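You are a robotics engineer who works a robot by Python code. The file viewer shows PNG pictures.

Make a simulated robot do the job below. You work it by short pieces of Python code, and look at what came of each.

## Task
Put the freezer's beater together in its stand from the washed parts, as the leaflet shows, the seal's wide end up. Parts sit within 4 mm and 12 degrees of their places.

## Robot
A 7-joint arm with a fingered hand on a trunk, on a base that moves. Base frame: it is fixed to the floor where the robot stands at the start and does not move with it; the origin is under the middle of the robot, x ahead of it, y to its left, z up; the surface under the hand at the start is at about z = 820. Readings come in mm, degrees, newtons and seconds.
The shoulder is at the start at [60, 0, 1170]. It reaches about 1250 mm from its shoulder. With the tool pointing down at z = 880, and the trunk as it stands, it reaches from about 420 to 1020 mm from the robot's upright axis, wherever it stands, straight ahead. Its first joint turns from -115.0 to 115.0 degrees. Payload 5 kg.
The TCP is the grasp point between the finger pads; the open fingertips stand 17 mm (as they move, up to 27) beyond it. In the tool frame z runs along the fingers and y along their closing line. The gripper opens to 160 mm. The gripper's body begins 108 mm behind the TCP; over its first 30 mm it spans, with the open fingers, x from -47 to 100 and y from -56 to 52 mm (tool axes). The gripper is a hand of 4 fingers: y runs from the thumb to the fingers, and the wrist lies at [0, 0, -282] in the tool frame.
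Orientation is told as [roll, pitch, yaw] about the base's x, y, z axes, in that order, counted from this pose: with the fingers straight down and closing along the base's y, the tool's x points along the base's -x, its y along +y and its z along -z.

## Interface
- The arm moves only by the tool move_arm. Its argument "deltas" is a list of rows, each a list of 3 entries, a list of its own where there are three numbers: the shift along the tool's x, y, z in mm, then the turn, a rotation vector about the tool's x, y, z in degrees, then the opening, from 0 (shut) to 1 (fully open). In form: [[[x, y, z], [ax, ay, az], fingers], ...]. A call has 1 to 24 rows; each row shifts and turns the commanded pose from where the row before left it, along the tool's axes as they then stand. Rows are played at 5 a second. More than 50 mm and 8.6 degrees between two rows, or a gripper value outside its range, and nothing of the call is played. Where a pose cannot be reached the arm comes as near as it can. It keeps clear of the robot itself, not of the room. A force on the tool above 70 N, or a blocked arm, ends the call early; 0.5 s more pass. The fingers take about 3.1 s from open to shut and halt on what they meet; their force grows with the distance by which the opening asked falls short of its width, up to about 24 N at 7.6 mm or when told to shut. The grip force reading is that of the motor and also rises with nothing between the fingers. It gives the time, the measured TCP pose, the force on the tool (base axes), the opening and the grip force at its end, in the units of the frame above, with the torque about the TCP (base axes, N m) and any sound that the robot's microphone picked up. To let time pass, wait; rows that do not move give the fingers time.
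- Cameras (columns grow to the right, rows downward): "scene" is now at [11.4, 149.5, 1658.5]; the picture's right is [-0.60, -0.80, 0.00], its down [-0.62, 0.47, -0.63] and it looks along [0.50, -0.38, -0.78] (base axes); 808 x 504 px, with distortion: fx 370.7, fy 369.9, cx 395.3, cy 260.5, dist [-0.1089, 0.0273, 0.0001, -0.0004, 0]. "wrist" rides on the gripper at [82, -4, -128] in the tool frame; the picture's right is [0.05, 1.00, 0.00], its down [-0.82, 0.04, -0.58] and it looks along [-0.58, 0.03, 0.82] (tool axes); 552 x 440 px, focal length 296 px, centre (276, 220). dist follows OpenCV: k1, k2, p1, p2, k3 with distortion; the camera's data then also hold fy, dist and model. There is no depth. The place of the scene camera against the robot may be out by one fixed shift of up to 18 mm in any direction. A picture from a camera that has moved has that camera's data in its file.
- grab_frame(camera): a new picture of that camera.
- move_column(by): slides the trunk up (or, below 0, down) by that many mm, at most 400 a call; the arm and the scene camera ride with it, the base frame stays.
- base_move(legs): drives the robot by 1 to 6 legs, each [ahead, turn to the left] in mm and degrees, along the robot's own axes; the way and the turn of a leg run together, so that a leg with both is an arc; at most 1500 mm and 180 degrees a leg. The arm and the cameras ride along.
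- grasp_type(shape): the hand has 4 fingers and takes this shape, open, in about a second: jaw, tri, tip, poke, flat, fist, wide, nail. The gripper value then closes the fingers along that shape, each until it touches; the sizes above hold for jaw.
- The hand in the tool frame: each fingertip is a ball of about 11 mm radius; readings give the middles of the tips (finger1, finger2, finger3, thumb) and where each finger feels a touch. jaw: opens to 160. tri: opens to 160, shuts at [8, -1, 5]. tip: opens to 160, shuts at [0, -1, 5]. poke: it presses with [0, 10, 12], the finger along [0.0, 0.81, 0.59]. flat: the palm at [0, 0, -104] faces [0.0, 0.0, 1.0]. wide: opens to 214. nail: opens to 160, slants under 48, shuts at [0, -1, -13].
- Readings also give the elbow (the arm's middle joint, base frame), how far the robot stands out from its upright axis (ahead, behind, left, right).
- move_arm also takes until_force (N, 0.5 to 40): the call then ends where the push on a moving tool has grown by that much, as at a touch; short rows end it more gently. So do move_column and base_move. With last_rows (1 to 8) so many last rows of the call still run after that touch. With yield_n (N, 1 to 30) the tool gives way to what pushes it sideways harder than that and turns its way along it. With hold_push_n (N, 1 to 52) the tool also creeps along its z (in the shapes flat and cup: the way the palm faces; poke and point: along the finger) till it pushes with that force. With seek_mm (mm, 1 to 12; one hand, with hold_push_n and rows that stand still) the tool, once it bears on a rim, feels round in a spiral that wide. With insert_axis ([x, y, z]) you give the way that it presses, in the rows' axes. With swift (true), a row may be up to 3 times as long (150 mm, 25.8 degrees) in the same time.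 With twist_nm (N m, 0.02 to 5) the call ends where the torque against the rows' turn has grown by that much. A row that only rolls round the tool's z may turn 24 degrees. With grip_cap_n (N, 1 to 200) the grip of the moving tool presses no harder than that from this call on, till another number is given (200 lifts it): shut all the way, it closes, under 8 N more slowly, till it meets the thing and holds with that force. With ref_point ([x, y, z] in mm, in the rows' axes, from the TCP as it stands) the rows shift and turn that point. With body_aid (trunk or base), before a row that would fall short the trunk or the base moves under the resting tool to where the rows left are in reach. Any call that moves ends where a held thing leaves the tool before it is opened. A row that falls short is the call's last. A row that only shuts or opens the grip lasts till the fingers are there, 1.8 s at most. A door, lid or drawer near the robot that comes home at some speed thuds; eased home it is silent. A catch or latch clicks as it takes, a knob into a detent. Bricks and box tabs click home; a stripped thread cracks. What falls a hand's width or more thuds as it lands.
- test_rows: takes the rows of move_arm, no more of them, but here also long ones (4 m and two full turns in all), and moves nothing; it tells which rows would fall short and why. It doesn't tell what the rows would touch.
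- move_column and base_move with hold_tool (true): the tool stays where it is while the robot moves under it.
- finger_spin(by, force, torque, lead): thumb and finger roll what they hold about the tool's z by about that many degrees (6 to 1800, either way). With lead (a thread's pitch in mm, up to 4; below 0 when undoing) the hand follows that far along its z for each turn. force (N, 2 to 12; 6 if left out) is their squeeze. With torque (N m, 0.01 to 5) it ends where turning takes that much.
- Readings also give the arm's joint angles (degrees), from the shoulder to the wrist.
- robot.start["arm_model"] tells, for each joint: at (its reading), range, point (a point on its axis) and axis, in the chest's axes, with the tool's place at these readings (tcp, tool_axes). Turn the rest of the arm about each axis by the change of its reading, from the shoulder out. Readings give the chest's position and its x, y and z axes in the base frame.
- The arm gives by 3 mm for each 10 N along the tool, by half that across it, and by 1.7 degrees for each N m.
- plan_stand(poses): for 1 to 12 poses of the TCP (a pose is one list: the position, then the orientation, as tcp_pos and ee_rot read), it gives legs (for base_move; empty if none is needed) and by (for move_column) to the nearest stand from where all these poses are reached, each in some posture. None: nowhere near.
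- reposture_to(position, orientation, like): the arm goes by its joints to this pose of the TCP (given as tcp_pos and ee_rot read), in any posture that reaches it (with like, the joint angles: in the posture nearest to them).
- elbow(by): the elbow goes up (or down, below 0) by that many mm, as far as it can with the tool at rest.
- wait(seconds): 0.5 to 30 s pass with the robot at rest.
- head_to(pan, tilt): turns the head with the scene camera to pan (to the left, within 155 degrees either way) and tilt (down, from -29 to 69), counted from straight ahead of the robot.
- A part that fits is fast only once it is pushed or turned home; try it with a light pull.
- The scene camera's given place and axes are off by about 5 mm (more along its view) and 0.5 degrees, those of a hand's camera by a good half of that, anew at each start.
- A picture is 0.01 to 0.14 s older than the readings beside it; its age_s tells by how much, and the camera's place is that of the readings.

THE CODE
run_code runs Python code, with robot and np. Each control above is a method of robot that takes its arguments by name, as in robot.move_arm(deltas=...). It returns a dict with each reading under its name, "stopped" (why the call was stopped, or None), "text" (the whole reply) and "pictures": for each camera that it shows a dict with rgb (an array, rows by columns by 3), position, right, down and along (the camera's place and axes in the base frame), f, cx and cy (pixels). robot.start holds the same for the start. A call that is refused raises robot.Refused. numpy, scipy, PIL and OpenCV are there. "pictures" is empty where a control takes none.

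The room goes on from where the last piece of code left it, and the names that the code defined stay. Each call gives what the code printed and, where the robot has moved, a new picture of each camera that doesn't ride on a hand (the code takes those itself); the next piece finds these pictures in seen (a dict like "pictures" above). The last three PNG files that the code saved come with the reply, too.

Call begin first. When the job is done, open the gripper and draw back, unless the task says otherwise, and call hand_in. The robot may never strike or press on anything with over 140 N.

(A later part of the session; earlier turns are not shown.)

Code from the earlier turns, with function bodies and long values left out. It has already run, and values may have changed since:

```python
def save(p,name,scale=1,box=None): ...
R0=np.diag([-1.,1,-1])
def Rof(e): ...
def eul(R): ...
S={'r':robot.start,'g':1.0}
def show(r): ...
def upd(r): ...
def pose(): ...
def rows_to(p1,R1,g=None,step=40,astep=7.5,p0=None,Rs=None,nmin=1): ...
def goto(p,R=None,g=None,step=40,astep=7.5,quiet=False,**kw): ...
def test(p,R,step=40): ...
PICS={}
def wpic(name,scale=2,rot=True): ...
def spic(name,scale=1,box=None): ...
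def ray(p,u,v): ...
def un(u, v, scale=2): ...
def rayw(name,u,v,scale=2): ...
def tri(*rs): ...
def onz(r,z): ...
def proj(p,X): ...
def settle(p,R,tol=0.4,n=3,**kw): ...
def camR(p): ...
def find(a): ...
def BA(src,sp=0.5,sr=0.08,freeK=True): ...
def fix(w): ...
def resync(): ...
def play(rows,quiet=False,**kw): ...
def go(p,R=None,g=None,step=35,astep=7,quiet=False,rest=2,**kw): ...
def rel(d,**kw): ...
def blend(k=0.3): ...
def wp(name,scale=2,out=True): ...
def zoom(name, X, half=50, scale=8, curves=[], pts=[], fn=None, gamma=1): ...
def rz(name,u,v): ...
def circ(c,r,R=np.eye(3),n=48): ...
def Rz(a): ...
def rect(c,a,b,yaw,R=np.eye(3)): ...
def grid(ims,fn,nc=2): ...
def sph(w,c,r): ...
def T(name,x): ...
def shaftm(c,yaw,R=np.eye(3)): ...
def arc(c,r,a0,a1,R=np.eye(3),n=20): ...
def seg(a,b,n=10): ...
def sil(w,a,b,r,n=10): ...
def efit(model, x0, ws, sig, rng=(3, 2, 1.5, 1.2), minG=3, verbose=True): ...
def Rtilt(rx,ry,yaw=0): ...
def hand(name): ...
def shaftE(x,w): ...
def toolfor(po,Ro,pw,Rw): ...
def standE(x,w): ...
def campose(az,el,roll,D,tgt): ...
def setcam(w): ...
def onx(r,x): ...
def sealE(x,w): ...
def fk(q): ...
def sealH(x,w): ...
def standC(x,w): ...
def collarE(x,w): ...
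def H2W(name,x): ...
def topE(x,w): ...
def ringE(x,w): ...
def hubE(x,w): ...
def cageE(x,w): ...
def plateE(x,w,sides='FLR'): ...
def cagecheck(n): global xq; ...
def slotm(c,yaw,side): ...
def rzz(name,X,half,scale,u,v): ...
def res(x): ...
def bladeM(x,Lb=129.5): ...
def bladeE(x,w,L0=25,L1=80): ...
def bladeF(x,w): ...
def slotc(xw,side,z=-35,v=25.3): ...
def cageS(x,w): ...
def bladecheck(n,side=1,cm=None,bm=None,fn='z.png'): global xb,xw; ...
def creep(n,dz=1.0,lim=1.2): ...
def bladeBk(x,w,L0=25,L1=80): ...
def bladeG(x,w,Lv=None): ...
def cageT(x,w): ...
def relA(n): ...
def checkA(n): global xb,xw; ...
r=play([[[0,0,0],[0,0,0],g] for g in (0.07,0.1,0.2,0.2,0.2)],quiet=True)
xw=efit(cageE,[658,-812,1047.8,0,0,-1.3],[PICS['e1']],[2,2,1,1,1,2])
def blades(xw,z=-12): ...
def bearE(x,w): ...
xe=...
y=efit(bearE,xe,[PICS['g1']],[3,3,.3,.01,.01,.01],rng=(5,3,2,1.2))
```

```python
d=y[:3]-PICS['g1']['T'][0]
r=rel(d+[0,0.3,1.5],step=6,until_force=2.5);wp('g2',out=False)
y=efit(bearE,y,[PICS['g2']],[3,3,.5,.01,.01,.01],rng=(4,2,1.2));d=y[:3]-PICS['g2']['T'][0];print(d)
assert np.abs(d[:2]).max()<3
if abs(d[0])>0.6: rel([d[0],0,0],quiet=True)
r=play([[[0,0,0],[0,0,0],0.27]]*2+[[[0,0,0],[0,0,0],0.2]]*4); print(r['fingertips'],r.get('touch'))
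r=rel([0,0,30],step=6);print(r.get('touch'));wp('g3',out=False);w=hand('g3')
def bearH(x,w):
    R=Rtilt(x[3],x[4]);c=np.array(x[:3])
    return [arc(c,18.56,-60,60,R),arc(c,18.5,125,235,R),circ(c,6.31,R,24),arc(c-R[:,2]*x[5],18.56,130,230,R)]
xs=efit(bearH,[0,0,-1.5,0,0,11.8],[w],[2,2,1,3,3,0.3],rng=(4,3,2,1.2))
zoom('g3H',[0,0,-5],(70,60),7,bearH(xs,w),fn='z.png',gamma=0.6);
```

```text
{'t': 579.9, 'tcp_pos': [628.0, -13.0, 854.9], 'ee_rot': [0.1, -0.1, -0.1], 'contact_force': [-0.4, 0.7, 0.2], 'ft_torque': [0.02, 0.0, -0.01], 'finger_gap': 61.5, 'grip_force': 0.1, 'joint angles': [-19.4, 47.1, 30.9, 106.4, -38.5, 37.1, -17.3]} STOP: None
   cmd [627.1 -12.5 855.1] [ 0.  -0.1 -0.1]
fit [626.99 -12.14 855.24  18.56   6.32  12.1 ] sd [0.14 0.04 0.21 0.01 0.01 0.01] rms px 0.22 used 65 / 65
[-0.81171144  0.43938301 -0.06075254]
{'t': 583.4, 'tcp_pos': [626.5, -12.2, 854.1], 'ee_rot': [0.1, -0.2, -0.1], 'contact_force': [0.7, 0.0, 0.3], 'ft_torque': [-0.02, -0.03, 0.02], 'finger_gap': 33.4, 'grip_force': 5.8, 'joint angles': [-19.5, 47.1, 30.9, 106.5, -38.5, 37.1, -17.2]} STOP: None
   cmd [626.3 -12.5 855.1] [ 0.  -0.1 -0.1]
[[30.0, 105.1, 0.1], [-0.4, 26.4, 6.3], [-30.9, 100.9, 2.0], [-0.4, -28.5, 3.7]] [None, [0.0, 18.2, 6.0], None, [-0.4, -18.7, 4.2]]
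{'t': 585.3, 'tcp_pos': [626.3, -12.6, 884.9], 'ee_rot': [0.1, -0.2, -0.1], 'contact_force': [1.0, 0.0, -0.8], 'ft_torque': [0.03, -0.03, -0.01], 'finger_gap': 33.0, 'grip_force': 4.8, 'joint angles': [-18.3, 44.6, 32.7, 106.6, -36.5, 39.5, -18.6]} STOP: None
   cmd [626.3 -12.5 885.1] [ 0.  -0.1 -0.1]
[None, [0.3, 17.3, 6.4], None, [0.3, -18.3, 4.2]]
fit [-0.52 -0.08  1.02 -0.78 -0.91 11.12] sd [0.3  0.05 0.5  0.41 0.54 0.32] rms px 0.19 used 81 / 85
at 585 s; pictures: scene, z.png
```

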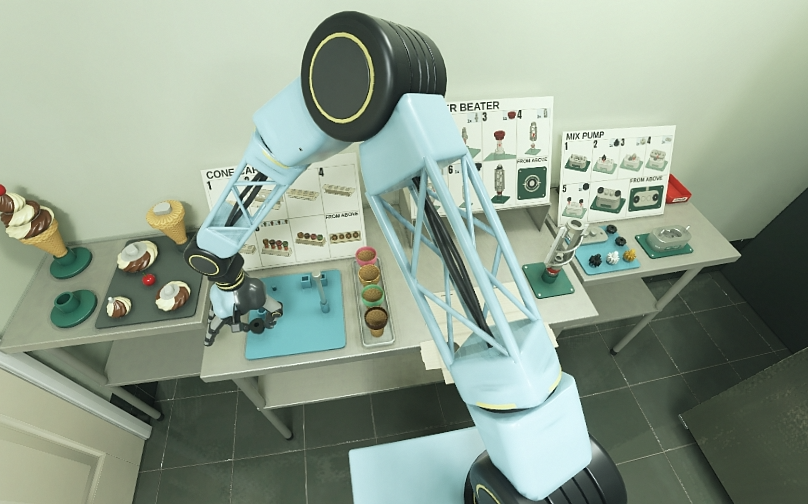

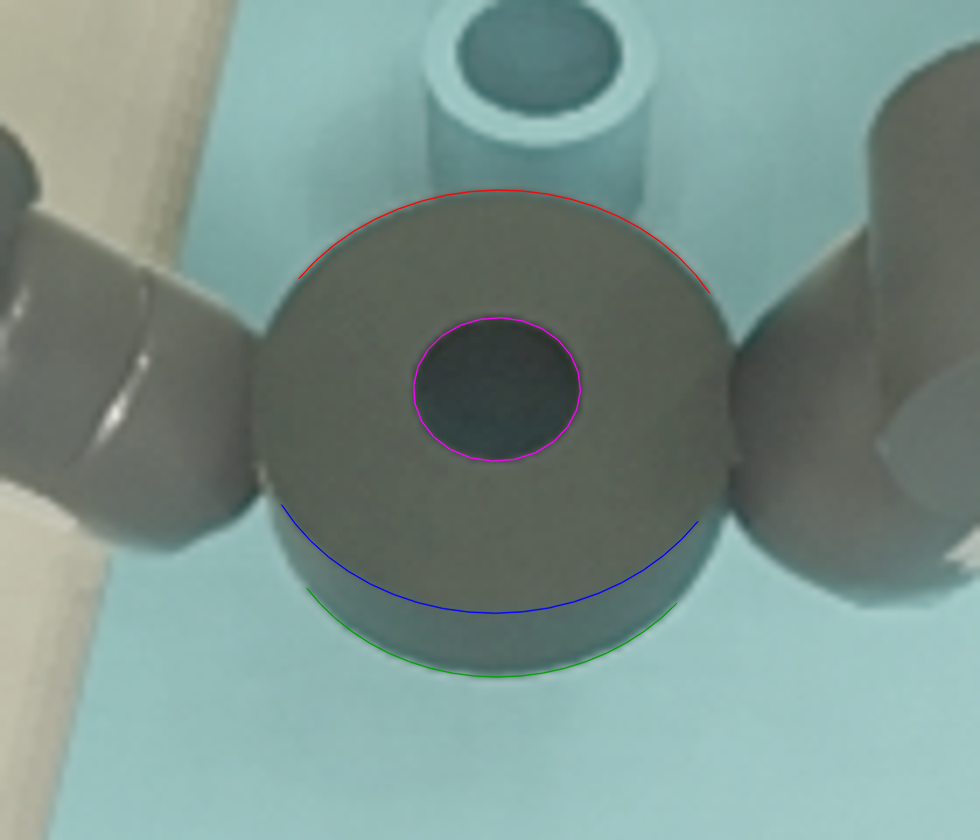

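```python
r=play([[[0,0,0],[0,0,0],0.175]]*4)
go([620,-20,1120],step=25,quiet=True)
go([640,-700,1140],[0,0,-70],step=30,quiet=True);blend()
go([658.3,-812.1,1120],[0,0,-91.5],step=20,quiet=True);blend(0.3)
r=go([658.3,-812.1,1096],step=8,rest=3);blend(0.3)
def cageU(x,w):
    c=np.array(x[:3]);R=Rtilt(x[3],x[4],x[5]);L=lambda v:c+R@np.array(v,float)
    return [arc(c,21.3,15,165,R,30),seg(L([8.8,30.5,-38]),L([8.8,30.5,-140]),20),seg(L([-8.8,30.5,-38]),L([-8.8,30.5,-140]),20),
            seg(L([8.3,30.5,-35]),L([4,30.5,-35]),5),seg(L([-8.3,30.5,-35]),L([-4,30.5,-35]),5)]
def checkG(n):
    global xs,xw
    wp(n,out=False);w=hand(n);xs=efit(bearH,xs,[w],[2,2,.3,3,3,0.05],rng=(3,2,1.2))
    xw=efit(cageU,[658.3,-812.1,1047.9,0,0,-1.3],[PICS[n]],[2,2,.2,.1,.2,.3],rng=(3,2,1.2))
    Ro=Rtilt(xs[3],xs[4]);b=H2W(n,xs[:3]-Ro[:,2]*27.3);d=b-xw[:3];print('stem end - ring',d.round(2),'axis',(PICS[n]['T'][1]@R0.T@Ro)[:,2].round(3))
    zoom(n,xw[:3]+[0,0,10],(55,65),7,cageU(xw,0)+[circ(xw[:3],13.09)]+[np.array([H2W(n,q) for q in c]) for c in bearH(xs,0)],gamma=0.7,fn='z.png')
    return d
d=checkG('g4')
```

```text
{'t': 586.3, 'tcp_pos': [626.3, -12.7, 884.9], 'ee_rot': [0.1, -0.2, -0.1], 'contact_force': [-0.7, -0.7, -0.4], 'ft_torque': [0.02, 0.0, 0.02], 'finger_gap': 32.0, 'grip_force': 13.1, 'joint angles': [-18.3, 44.6, 32.7, 106.6, -36.5, 39.5, -18.6]} STOP: None
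   cmd [626.3 -12.5 885.1] [ 0.  -0.1 -0.1]
{'t': 597.8, 'tcp_pos': [659.2, -811.9, 1095.6], 'ee_rot': [0.2, 0.1, -91.2], 'contact_force': [-0.3, -0.5, -0.7], 'ft_torque': [0.0, 0.02, 0.0], 'finger_gap': 32.0, 'grip_force': 12.7, 'joint angles': [43.9, 23.4, 11.7, 102.9, -5.5, 54.2, -29.8]} STOP: None
   cmd [ 658.3 -812.1 1096. ] [  0.1   0.1 -91.4]
fit [-0.22  0.1   1.09 -1.16 -0.58 11.11] sd [0.11 0.05 0.2  0.39 0.26 0.05] rms px 0.16 used 80 / 85
fit [ 6.58610e+02 -8.11990e+02  1.04793e+03  7.00000e-02  1.00000e-02
 -1.17000e+00] sd [0.06 0.07 0.2  0.1  0.08 0.23] rms px 0.27 used 76 / 80
stem end - ring [-0.37  0.1  21.78] axis [0.016 0.008 1.   ]
at 598 s; pictures: scene, z.png
```

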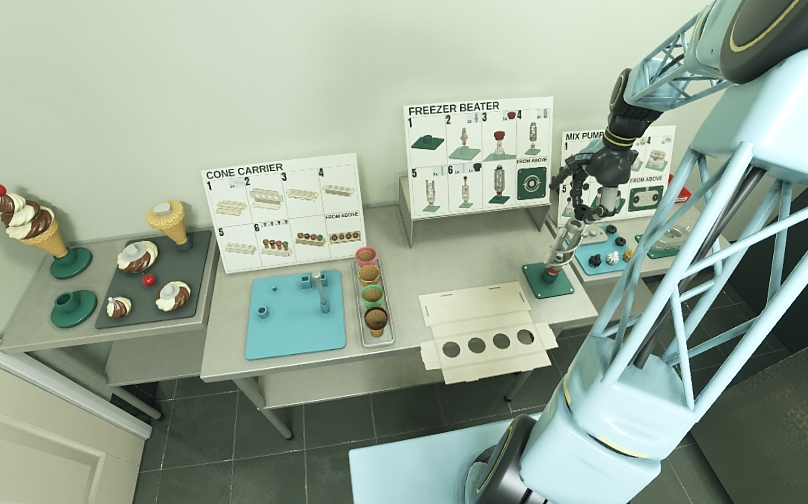

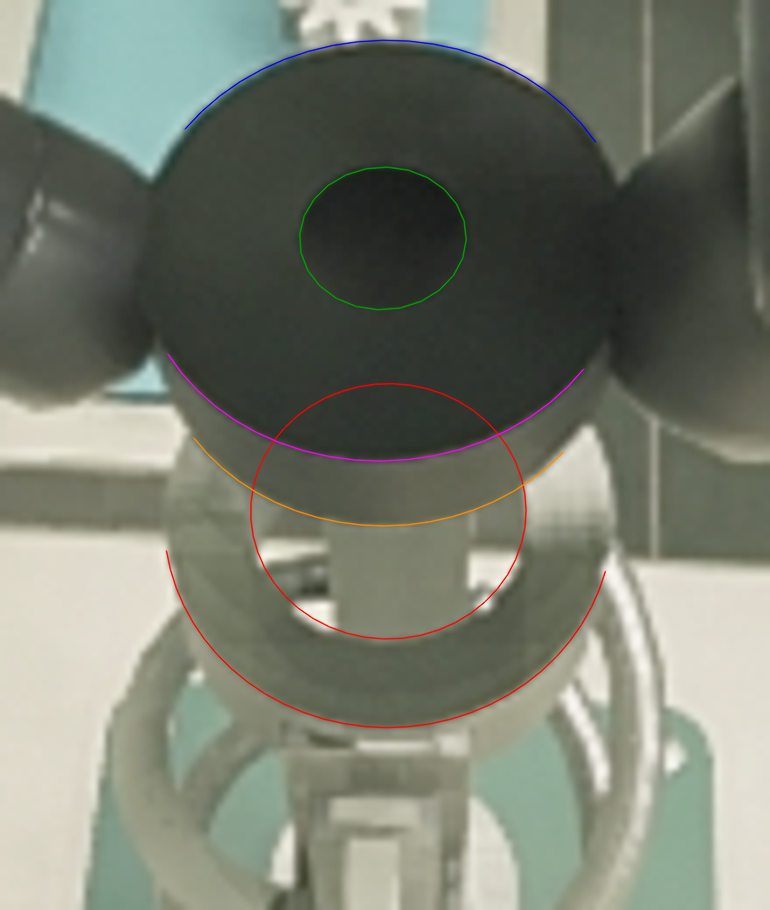

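```python
rel([0.3,-0.1,-18.5],step=4,quiet=True,rest=3)
d=checkG('g5')
for i in range(3):
    if np.abs(d[:2]).max()<0.35: break
    rel([-0.9*d[0],-0.9*d[1],0],quiet=True,rest=3);d=checkG('g6_%d'%i)
```

```text
fit [-0.39  0.09  1.36 -0.99 -0.19 11.1 ] sd [0.13 0.04 0.24 0.37 0.28 0.05] rms px 0.22 used 82 / 85
fit [ 6.57770e+02 -8.11330e+02  1.04797e+03  3.60000e-01  9.00000e-02
 -1.04000e+00] sd [0.05 0.08 0.21 0.12 0.08 0.23] rms px 0.22 used 76 / 80
stem end - ring [1.17 0.62 3.87] axis [0.015 0.001 1.   ]
fit [-0.39  0.08  1.39 -1.18 -0.27 11.09] sd [0.12 0.04 0.21 0.37 0.27 0.05] rms px 0.15 used 81 / 85
fit [ 6.59080e+02 -8.11330e+02  1.04793e+03  4.00000e-01  1.40000e-01
 -1.14000e+00] sd [0.06 0.08 0.2  0.12 0.08 0.23] rms px 0.28 used 76 / 80
stem end - ring [-0.26 -0.54  4.29] axis [0.018 0.002 1.   ]
fit [-0.41  0.07  1.42 -1.12 -0.25 11.07] sd [0.12 0.04 0.21 0.36 0.27 0.05] rms px 0.15 used 81 / 85
fit [ 6.58980e+02 -8.11340e+02  1.04795e+03  4.00000e-01  7.00000e-02
 -9.70000e-01] sd [0.06 0.08 0.2  0.12 0.08 0.26] rms px 0.27 used 76 / 80
stem end - ring [-0.15 -0.5   4.3 ] axis [0.017 0.001 1.   ]
fit [-0.45  0.08  1.48 -1.15 -0.15 11.06] sd [0.12 0.04 0.21 0.36 0.27 0.05] rms px 0.15 used 79 / 85
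fit [ 6.58600e+02 -8.11150e+02  1.04795e+03  1.80000e-01  8.00000e-02
 -9.60000e-01] sd [0.05 0.08 0.2  0.12 0.08 0.25] rms px 0.24 used 73 / 80
stem end - ring [0.08 0.55 4.33] axis [0.017 0.    1.   ]
at 602 s; pictures: scene, z.png
```

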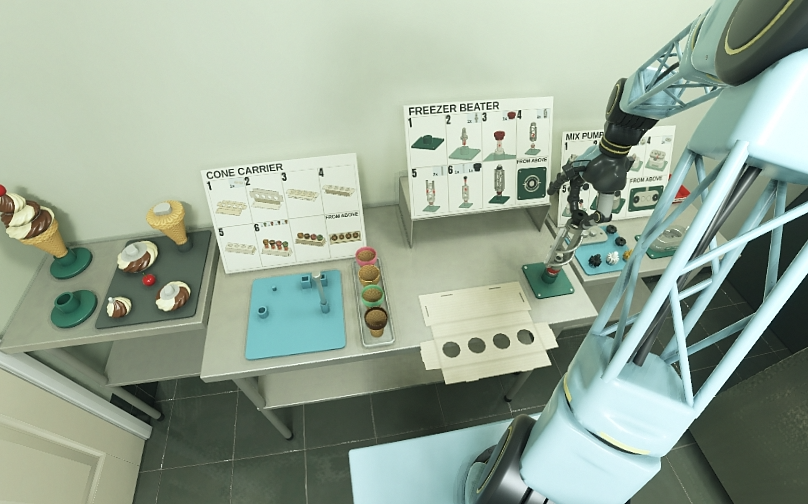

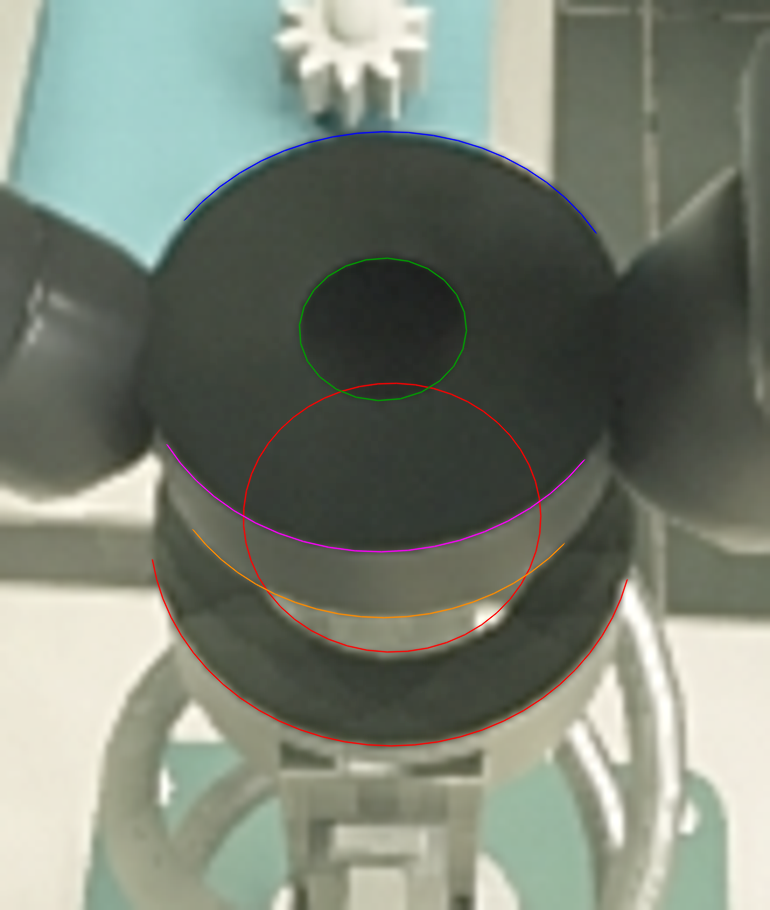

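```python
z0=S['cmd'][0][2]
r=rel([0,-0.35,-23],step=1.0,until_force=2,rest=0);print(z0-S['cmd'][0][2],r.get('touch'))
r=upd(robot.wait(seconds=0.6));print(r['mean force'])
d=checkG('g7')
```

```text
{'t': 606.7, 'tcp_pos': [659.4, -811.2, 1060.3], 'ee_rot': [0.3, 0.1, -91.2], 'contact_force': [0.4, -0.2, 1.2], 'ft_torque': [-0.01, -0.06, -0.01], 'finger_gap': 32.2, 'grip_force': 12.8, 'joint angles': [43.4, 25.6, 11.1, 104.5, -6.0, 50.5, -29.5]} STOP: stopped in row 20: the force on the tool changed by as much as was asked; the commanded pose now lies on the row's line, as far along as the tool got
   cmd [ 659.4 -811.2 1060.3] [  0.3   0.1 -91.2]
17.0799999999997 [None, [-1.0, 17.9, 6.0], None, [0.4, -18.8, 3.5]]
[0.04, 0.26, 0.79]
fit [-0.51 -0.02  1.71 -0.97  0.46 11.06] sd [0.12 0.04 0.22 0.38 0.27 0.05] rms px 0.17 used 84 / 85
fit [ 6.57980e+02 -8.11630e+02  1.04793e+03  1.70000e-01 -1.00000e-01
 -8.20000e-01] sd [0.06 0.08 0.2  0.12 0.08 0.26] rms px 0.28 used 75 / 80
stem end - ring [  0.28   0.66 -12.99] axis [ 0.013 -0.01   1.   ]
at 607 s; pictures: scene, z.png
```

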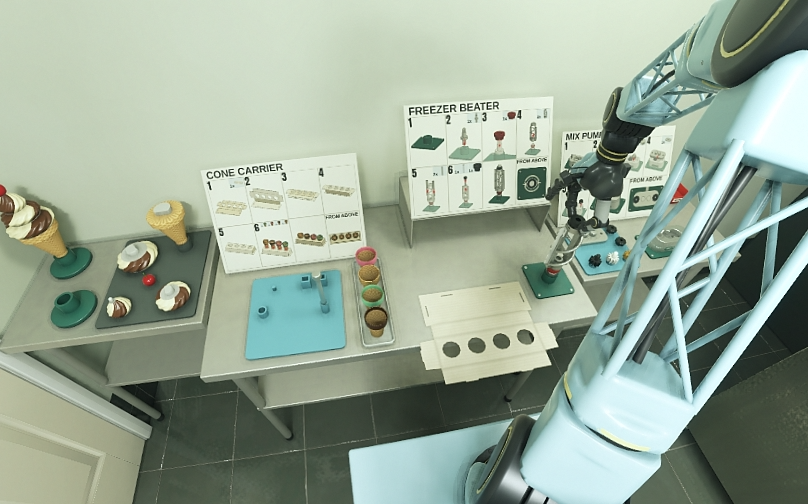

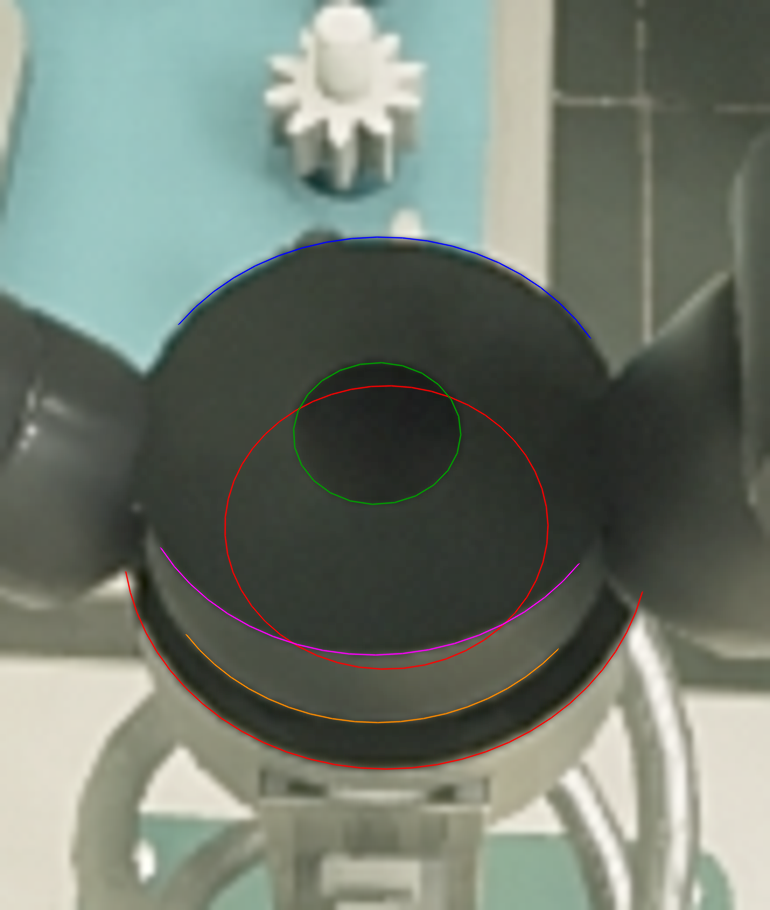

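```python
rel([0,0,0.7],quiet=True)
play([[[0,0,0],[0,0,0],g] for g in (0.22,0.26,0.4,0.4)],quiet=True)
upd(robot.wait(seconds=1));d=None
rel([0,0,35],quiet=True)
go([640,-812,1105],[0,0,-20],g=1,quiet=True);blend(0.3)
go([628,-800,1062],[0,-45,-20],quiet=True,astep=5,step=12,until_force=3);blend(0.3);wp('g8',out=False)
go([630,-800,1110],[0,-10,-20],quiet=True,astep=5,step=15)
go([650,-812,1110],[0,0,0],quiet=True,astep=5,step=15,rest=3);blend(0.3);wp('g9',out=False)
def topG(x,w):
    c=np.array(x[:3]);d=w['position']-c;a=np.degrees(np.arctan2(d[1],d[0]));k=np.array(x[3:6])
    return [arc(c,18.56,a+100,a+260,n=20),arc(c,18.5,a-60,a+60,n=14),arc(k,21.3,a-55,a+55,n=14),arc(k-[0,0,15.63],21.3,a-40,a+40,n=12)]
y=efit(topG,[658.3,-812,1059.5,658.3,-812,1047.9],[PICS['g8']],[.3,1,2,.3,1,2],rng=(4,2,1.2))
grid([zoom('g8',[658.3,-812,1045],(70,50),6,gamma=0.7),zoom('g8',[658.3,-812,1045],(70,50),6,topG(y,PICS['g8']),gamma=0.7)],'z.png')
```

```text
fit [ 658.25 -811.13 1058.86  658.05 -808.65 1048.9 ] sd [0.3  0.2  0.08 0.44 0.34 0.17] rms px 0.37 used 53 / 60
at 622 s; pictures: scene, z.png
```

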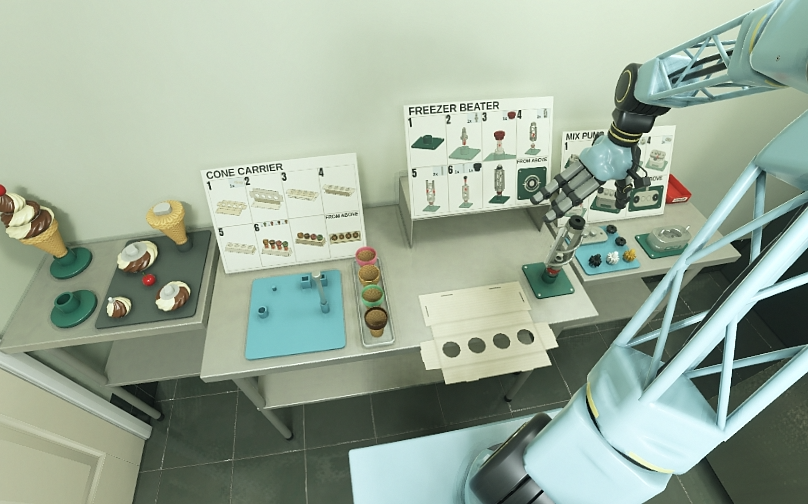

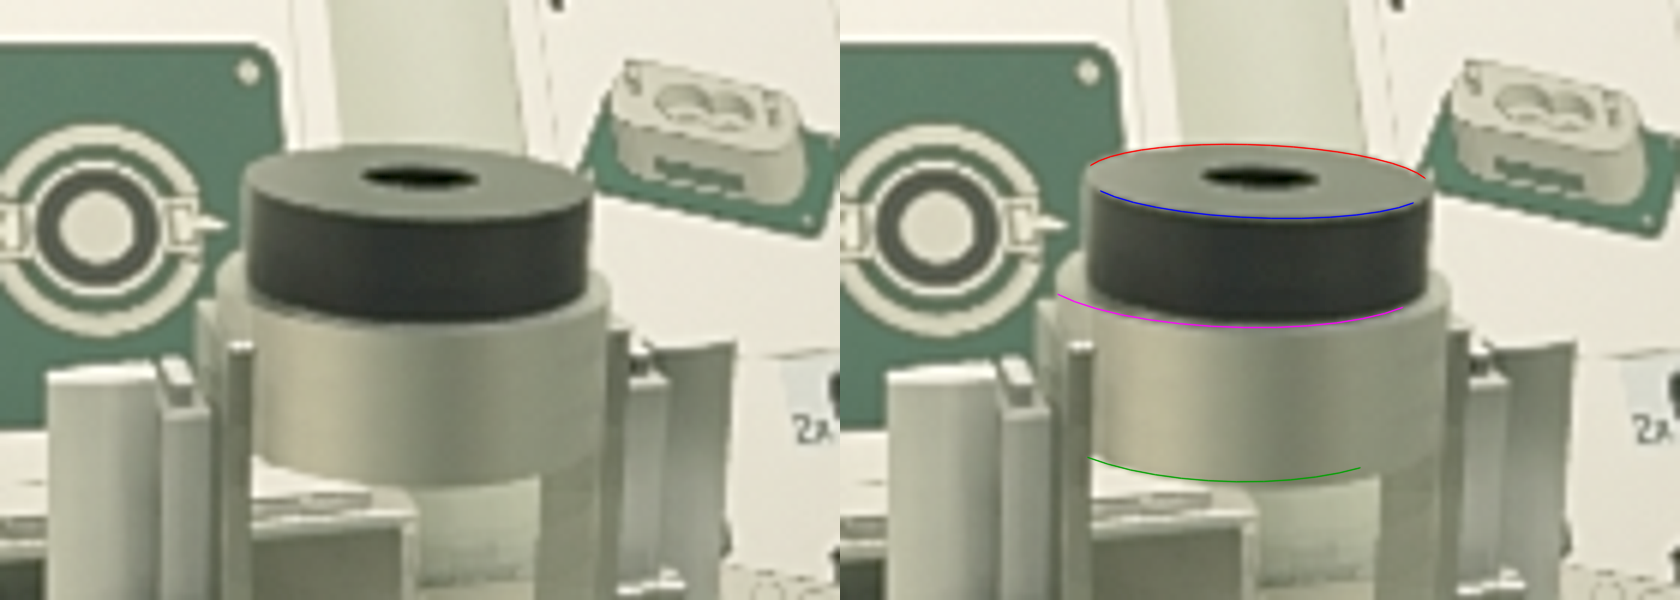

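```python
go([640,-780,1150],[0,0,0],quiet=True)
go([660,-190,1100],[0,0,0],g=0.3,quiet=True);blend()
go([640,-177,1000],[0,-25,0],quiet=True,astep=5,step=20);blend(0.3);wp('o1',out=False)
go([660,-177,1025],[0,0,-45],quiet=True,astep=6,step=20);blend(0.3);wp('o2',out=False)
go([676,-177,1015],[0,0,0],quiet=True,astep=6,step=20,rest=3);blend(0.3);upd(robot.wait(seconds=1));wp('o3',out=False)
def rodE(x,w):
    c=np.array(x[:3]);R=Rtilt(x[3],x[4]);z=R[:,2];d=R.T@(w['position']-c);a=np.degrees(np.arctan2(d[1],d[0]))
    return [arc(c,x[5],a+100,a+260,R,20),arc(c-z*x[6],x[5],a+35,a+80,R,6),arc(c-z*x[6],x[5],a-80,a-35,R,6)]+sil(w,c-z*2,c-z*(x[6]-2),x[5],5)+sil(w,c-z*35,c-z*115,x[7],20)
xo=efit(rodE,[676,-177.2,984,0,0,10.5,13,5.6],[PICS[n] for n in('o1','o2','o3')],[2,2,2,2,2,1,3,1],rng=(4,3,2,1.2))
grid([zoom(n,xo[:3]-[0,0,60],(35,85),6,rodE(xo,PICS[n])) for n in('o1','o2','o3')],'z.png',3)
```

```text
fit [ 6.7404e+02 -1.7672e+02  9.8799e+02 -1.8000e-01  3.0000e-01  1.0530e+01
  1.3570e+01  5.8400e+00] sd [0.11 0.05 0.11 0.06 0.14 0.05 0.22 0.04] rms px 0.47 used 215 / 246
at 634 s; pictures: scene, z.png
```

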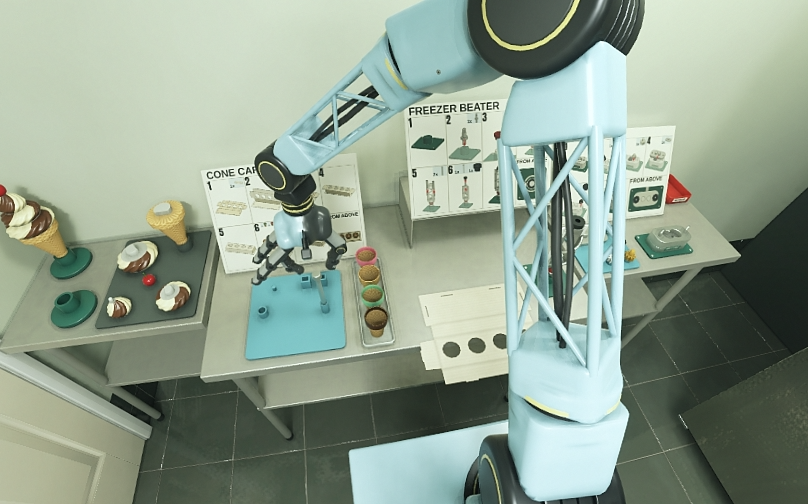

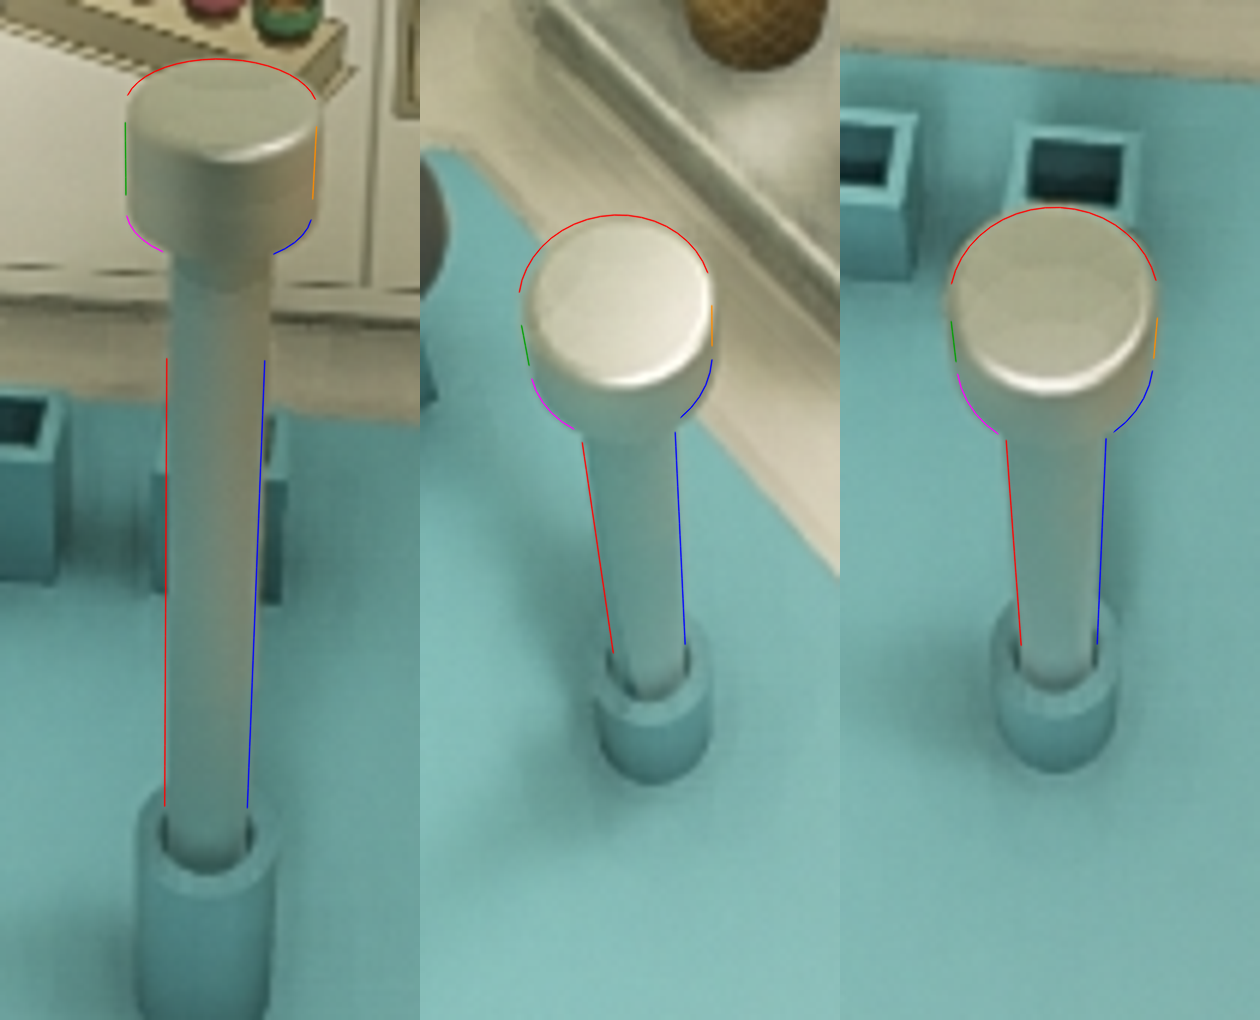

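```python
y=efit(rodE,xo,[PICS['o3']],[2,2,.1,.3,.1,.01,.01,.01]);d=y[:3]-PICS['o3']['T'][0]
r=rel(d+[0,0,0],step=6,until_force=2.5,rest=3);wp('o4',out=False)
y=efit(rodE,y,[PICS['o4']],[2,2,.3,.3,.1,.01,.01,.01],rng=(3,2,1.2));d=y[:3]-PICS['o4']['T'][0];print(d)
assert np.abs(d[:2]).max()<3
if np.abs(d[:2]-[0,-0.5]).max()>0.6: rel([d[0],d[1]+0.5,0],quiet=True)
r=play([[[0,0,0],[0,0,0],0.17]]*2+[[[0,0,0],[0,0,0],0.07]]*4); print(r['fingertips'],r.get('touch'))
wp('o5',out=False)
r=rel([0,0,50],step=4,until_force=6,rest=3);print(r.get('touch'),r['mean force']);wp('o6',out=False)
hand('o5');hand('o6')
grid([zoom(n+'H',[0,0,-45],(35,70),8) for n in('o5','o6')],'z.png')
```

```text
fit [ 6.7435e+02 -1.7636e+02  9.8806e+02 -1.2000e-01  3.1000e-01  1.0540e+01
  1.3570e+01  5.8400e+00] sd [0.1  0.06 0.13 0.07 0.1  0.02 0.01 0.01] rms px 0.24 used 72 / 82
{'t': 636.2, 'tcp_pos': [673.5, -176.3, 986.8], 'ee_rot': [-0.1, -0.2, 0.1], 'contact_force': [0.6, 0.0, 0.6], 'ft_torque': [-0.03, 0.0, -0.01], 'finger_gap': 48.0, 'grip_force': 0.0, 'joint angles': [5.3, 33.5, 42.1, 113.4, -31.8, 45.0, -35.9]} STOP: None
   cmd [ 674.3 -176.6  987.5] [-0.  -0.1  0.1]
fit [ 6.7369e+02 -1.7684e+02  9.8806e+02 -1.2000e-01  2.8000e-01  1.0540e+01
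  1.3570e+01  5.8400e+00] sd [0.17 0.05 0.25 0.06 0.1  0.01 0.01 0.01] rms px 0.27 used 78 / 82
[-0.18195084 -1.14303809  1.25143447]
{'t': 639.4, 'tcp_pos': [673.4, -176.4, 986.3], 'ee_rot': [-0.1, -0.1, 0.1], 'contact_force': [1.5, -0.2, 0.2], 'ft_torque': [-0.04, -0.01, 0.04], 'finger_gap': 22.1, 'grip_force': 24.1, 'joint angles': [5.4, 33.6, 42.1, 113.5, -31.8, 44.9, -36.0]} STOP: None
   cmd [ 674.1 -177.2  987.5] [-0.  -0.1  0.1]
[[30.1, 101.1, 1.7], [0.0, 17.5, 4.1], [-30.3, 98.2, 2.7], [0.8, -20.9, 2.9]] [None, [-0.9, 10.4, 4.9], None, [0.3, -11.5, 2.6]]
{'t': 642.8, 'tcp_pos': [672.7, -176.8, 1036.6], 'ee_rot': [-0.1, -0.2, 0.1], 'contact_force': [-0.4, 1.3, -1.2], 'ft_torque': [0.04, -0.01, -0.01], 'finger_gap': 22.1, 'grip_force': 23.8, 'joint angles': [7.8, 29.7, 45.1, 112.0, -27.6, 49.4, -39.2]} STOP: None
   cmd [ 674.1 -177.2 1037.5] [-0.  -0.1  0.1]
[None, [-1.1, 10.3, 4.4], None, [0.0, -11.9, 3.4]] [0.05, -0.15, -1.66]
at 643 s; pictures: scene, z.png
```

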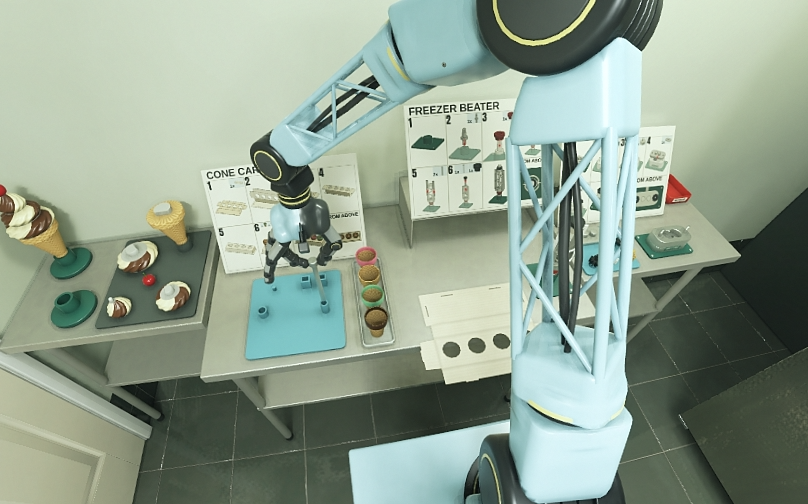

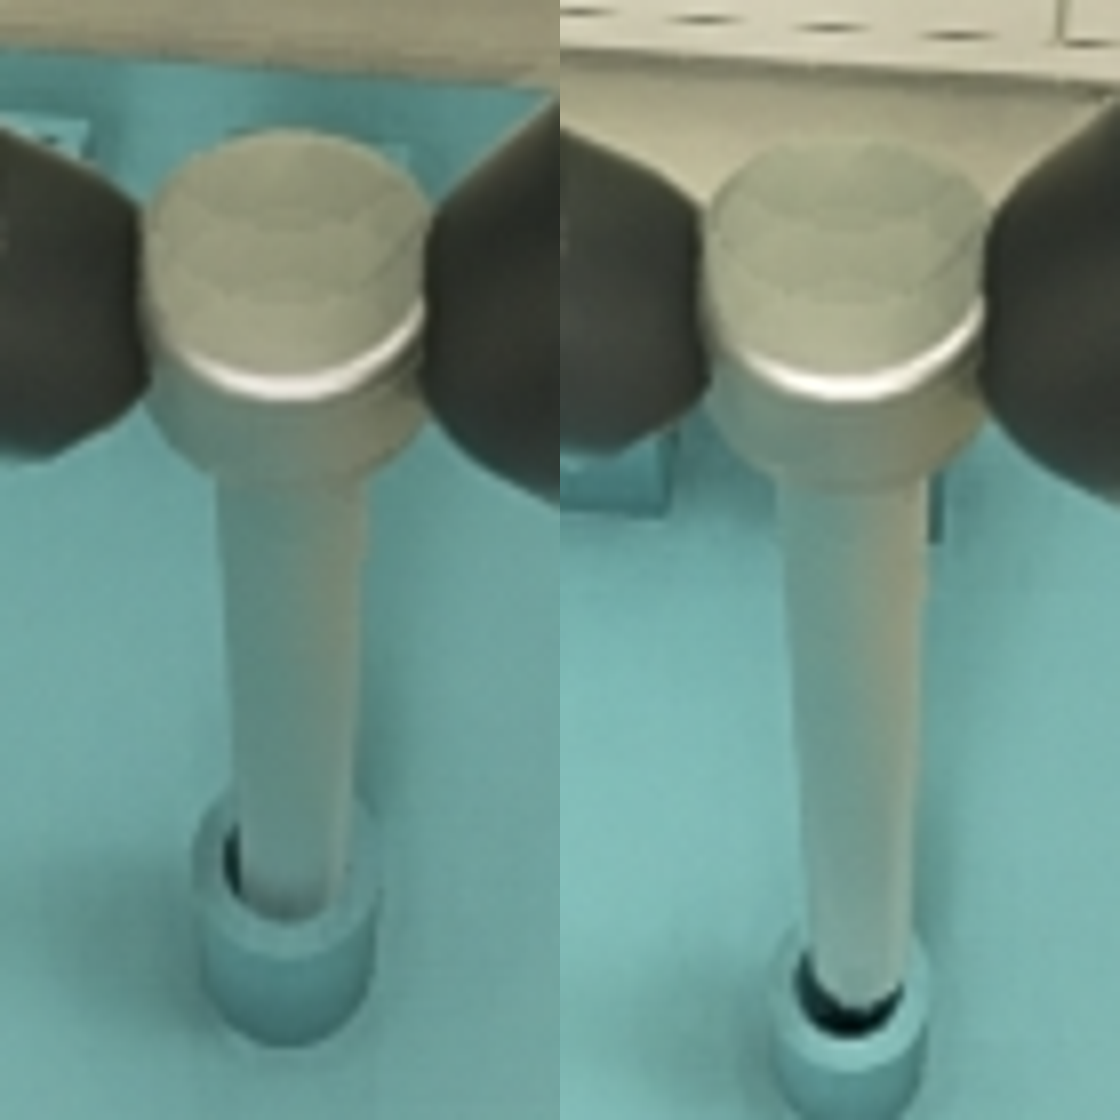

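```python
def rodH(x,w,Lv=None):
    c=np.array(x[:3]);R=Rtilt(x[3],x[4]);z=R[:,2];Lb=x[5]
    o=[arc(c,10.53,-55,55,R,16),arc(c-z*13.57,10.53,125,148,R,6),arc(c-z*13.57,10.53,212,235,R,6)]+sil(w,c-z*40,c-z*(Lv or Lb-6),5.84,24)
    if Lv is None: o.append(arc(c-z*Lb,5.84,115,245,R,16))
    return o
x5=efit(lambda x,w:rodH(x,w,110),[-0.3,-0.7,1.2,-0.5,0.4,158],[PICS['o5H']],[2,2,.05,2,.05,.01],rng=(3,2,1.2))
xo6=efit(rodH,x5,[PICS['o6H']],[2,2,.05,2,2,.01],rng=(3,2,1.2))
z1=zoom('o6H',[0,0,-45],(30,70),8,rodH(xo6,PICS['o6H']))
go([670,-185,1240],step=25,quiet=True)
go([658.4,-811.8,1245],[0,0,-1.5],step=25,quiet=True);blend(0.3)
r=go([658.4,-811.8,1230],step=5,rest=4);blend(0.3)
wp('o7',out=False);w=hand('o7');xo7=efit(rodH,xo6,[w],[2,2,.05,2,2,.01],rng=(3,2,1.2))
grid([z1,zoom('o7H',[0,0,-45],(30,70),8),zoom('o7H',[0,0,-45],(30,70),8,rodH(xo7,w))],'z.png',3)
```

```text
fit [  0.62  -0.62   1.21  -0.27   0.4  158.  ] sd [0.06 0.07 0.05 0.06 0.05 0.01] rms px 0.18 used 75 / 76
fit [  0.55  -0.63   1.2   -0.47   1.24 158.  ] sd [0.09 0.08 0.05 0.06 0.09 0.01] rms px 0.38 used 84 / 92
{'t': 653.2, 'tcp_pos': [659.0, -812.3, 1228.4], 'ee_rot': [0.1, 0.1, -1.3], 'contact_force': [0.4, -0.3, -1.6], 'ft_torque': [-0.02, -0.02, 0.01], 'finger_gap': 22.0, 'grip_force': 23.6, 'joint angles': [61.1, 19.8, 34.0, 93.8, -11.6, 70.0, -114.6]} STOP: None
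   cmd [ 658.4 -811.8 1230. ] [ 0.   0.  -1.4]
fit [  1.07  -0.42   1.2   -0.98   1.13 158.  ] sd [0.06 0.06 0.05 0.05 0.08 0.01] rms px 0.24 used 83 / 92
at 653 s; pictures: scene, z.png
```

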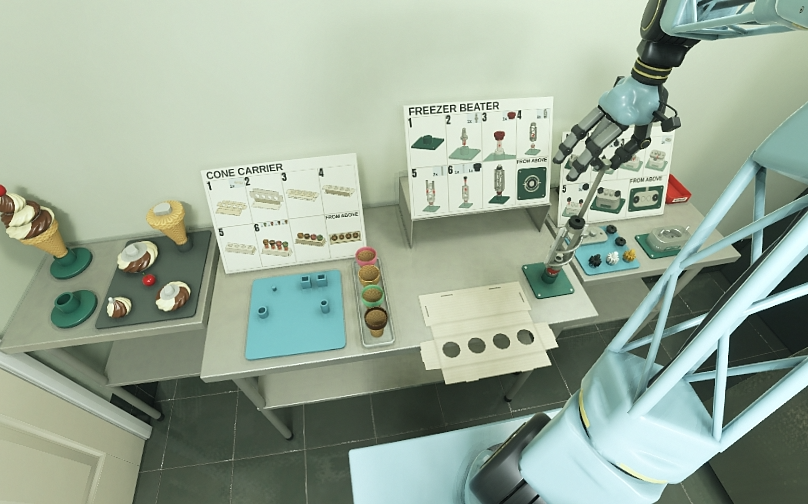

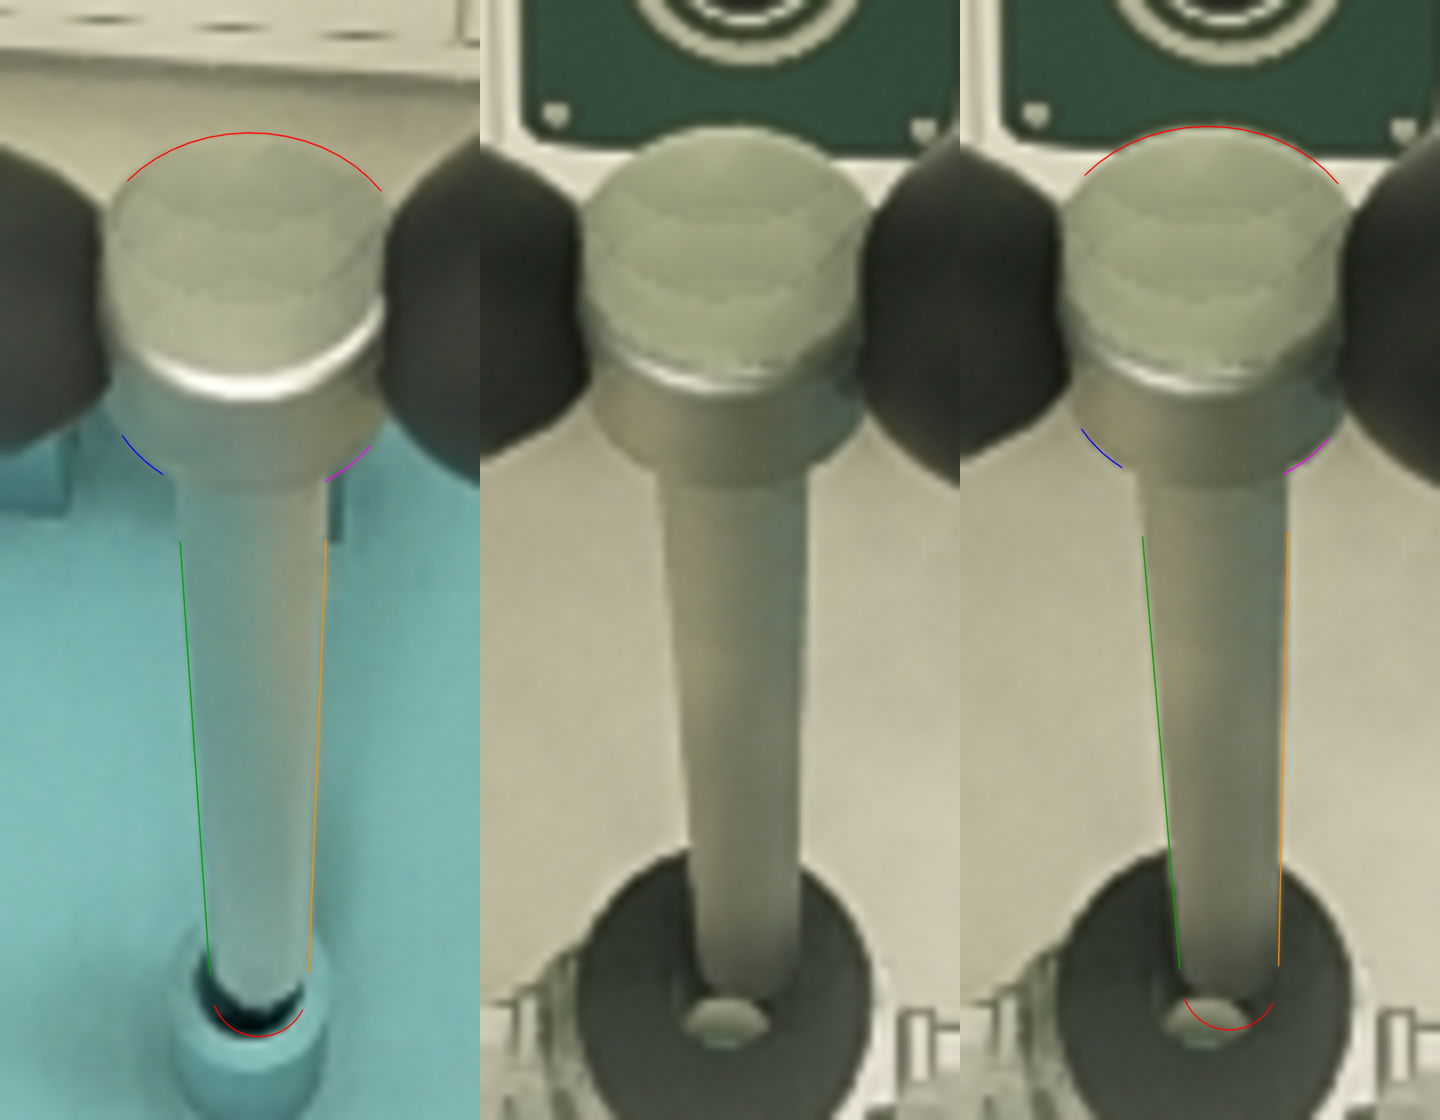

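```python
rel([0,62,0],step=12,quiet=True,rest=4);wp('o8',out=False);w=hand('o8')
x0=xo7.copy();x0[4]=0.1
xo8=efit(rodH,x0,[w],[2,2,.05,2,2,.01],rng=(2,1.5,1.2))
E=xo8[:3]-Rtilt(xo8[3],xo8[4])[:,2]*150
grid([zoom('o8H',E,(16,22),20),zoom('o8H',E,(16,22),20,rodH(xo8,w))],'z.png')
```

```text
fit [  0.8   -0.39   1.2   -0.9   -0.23 158.  ] sd [0.07 0.06 0.05 0.04 0.04 0.01] rms px 0.22 used 89 / 92
at 655 s; pictures: scene, z.png
```

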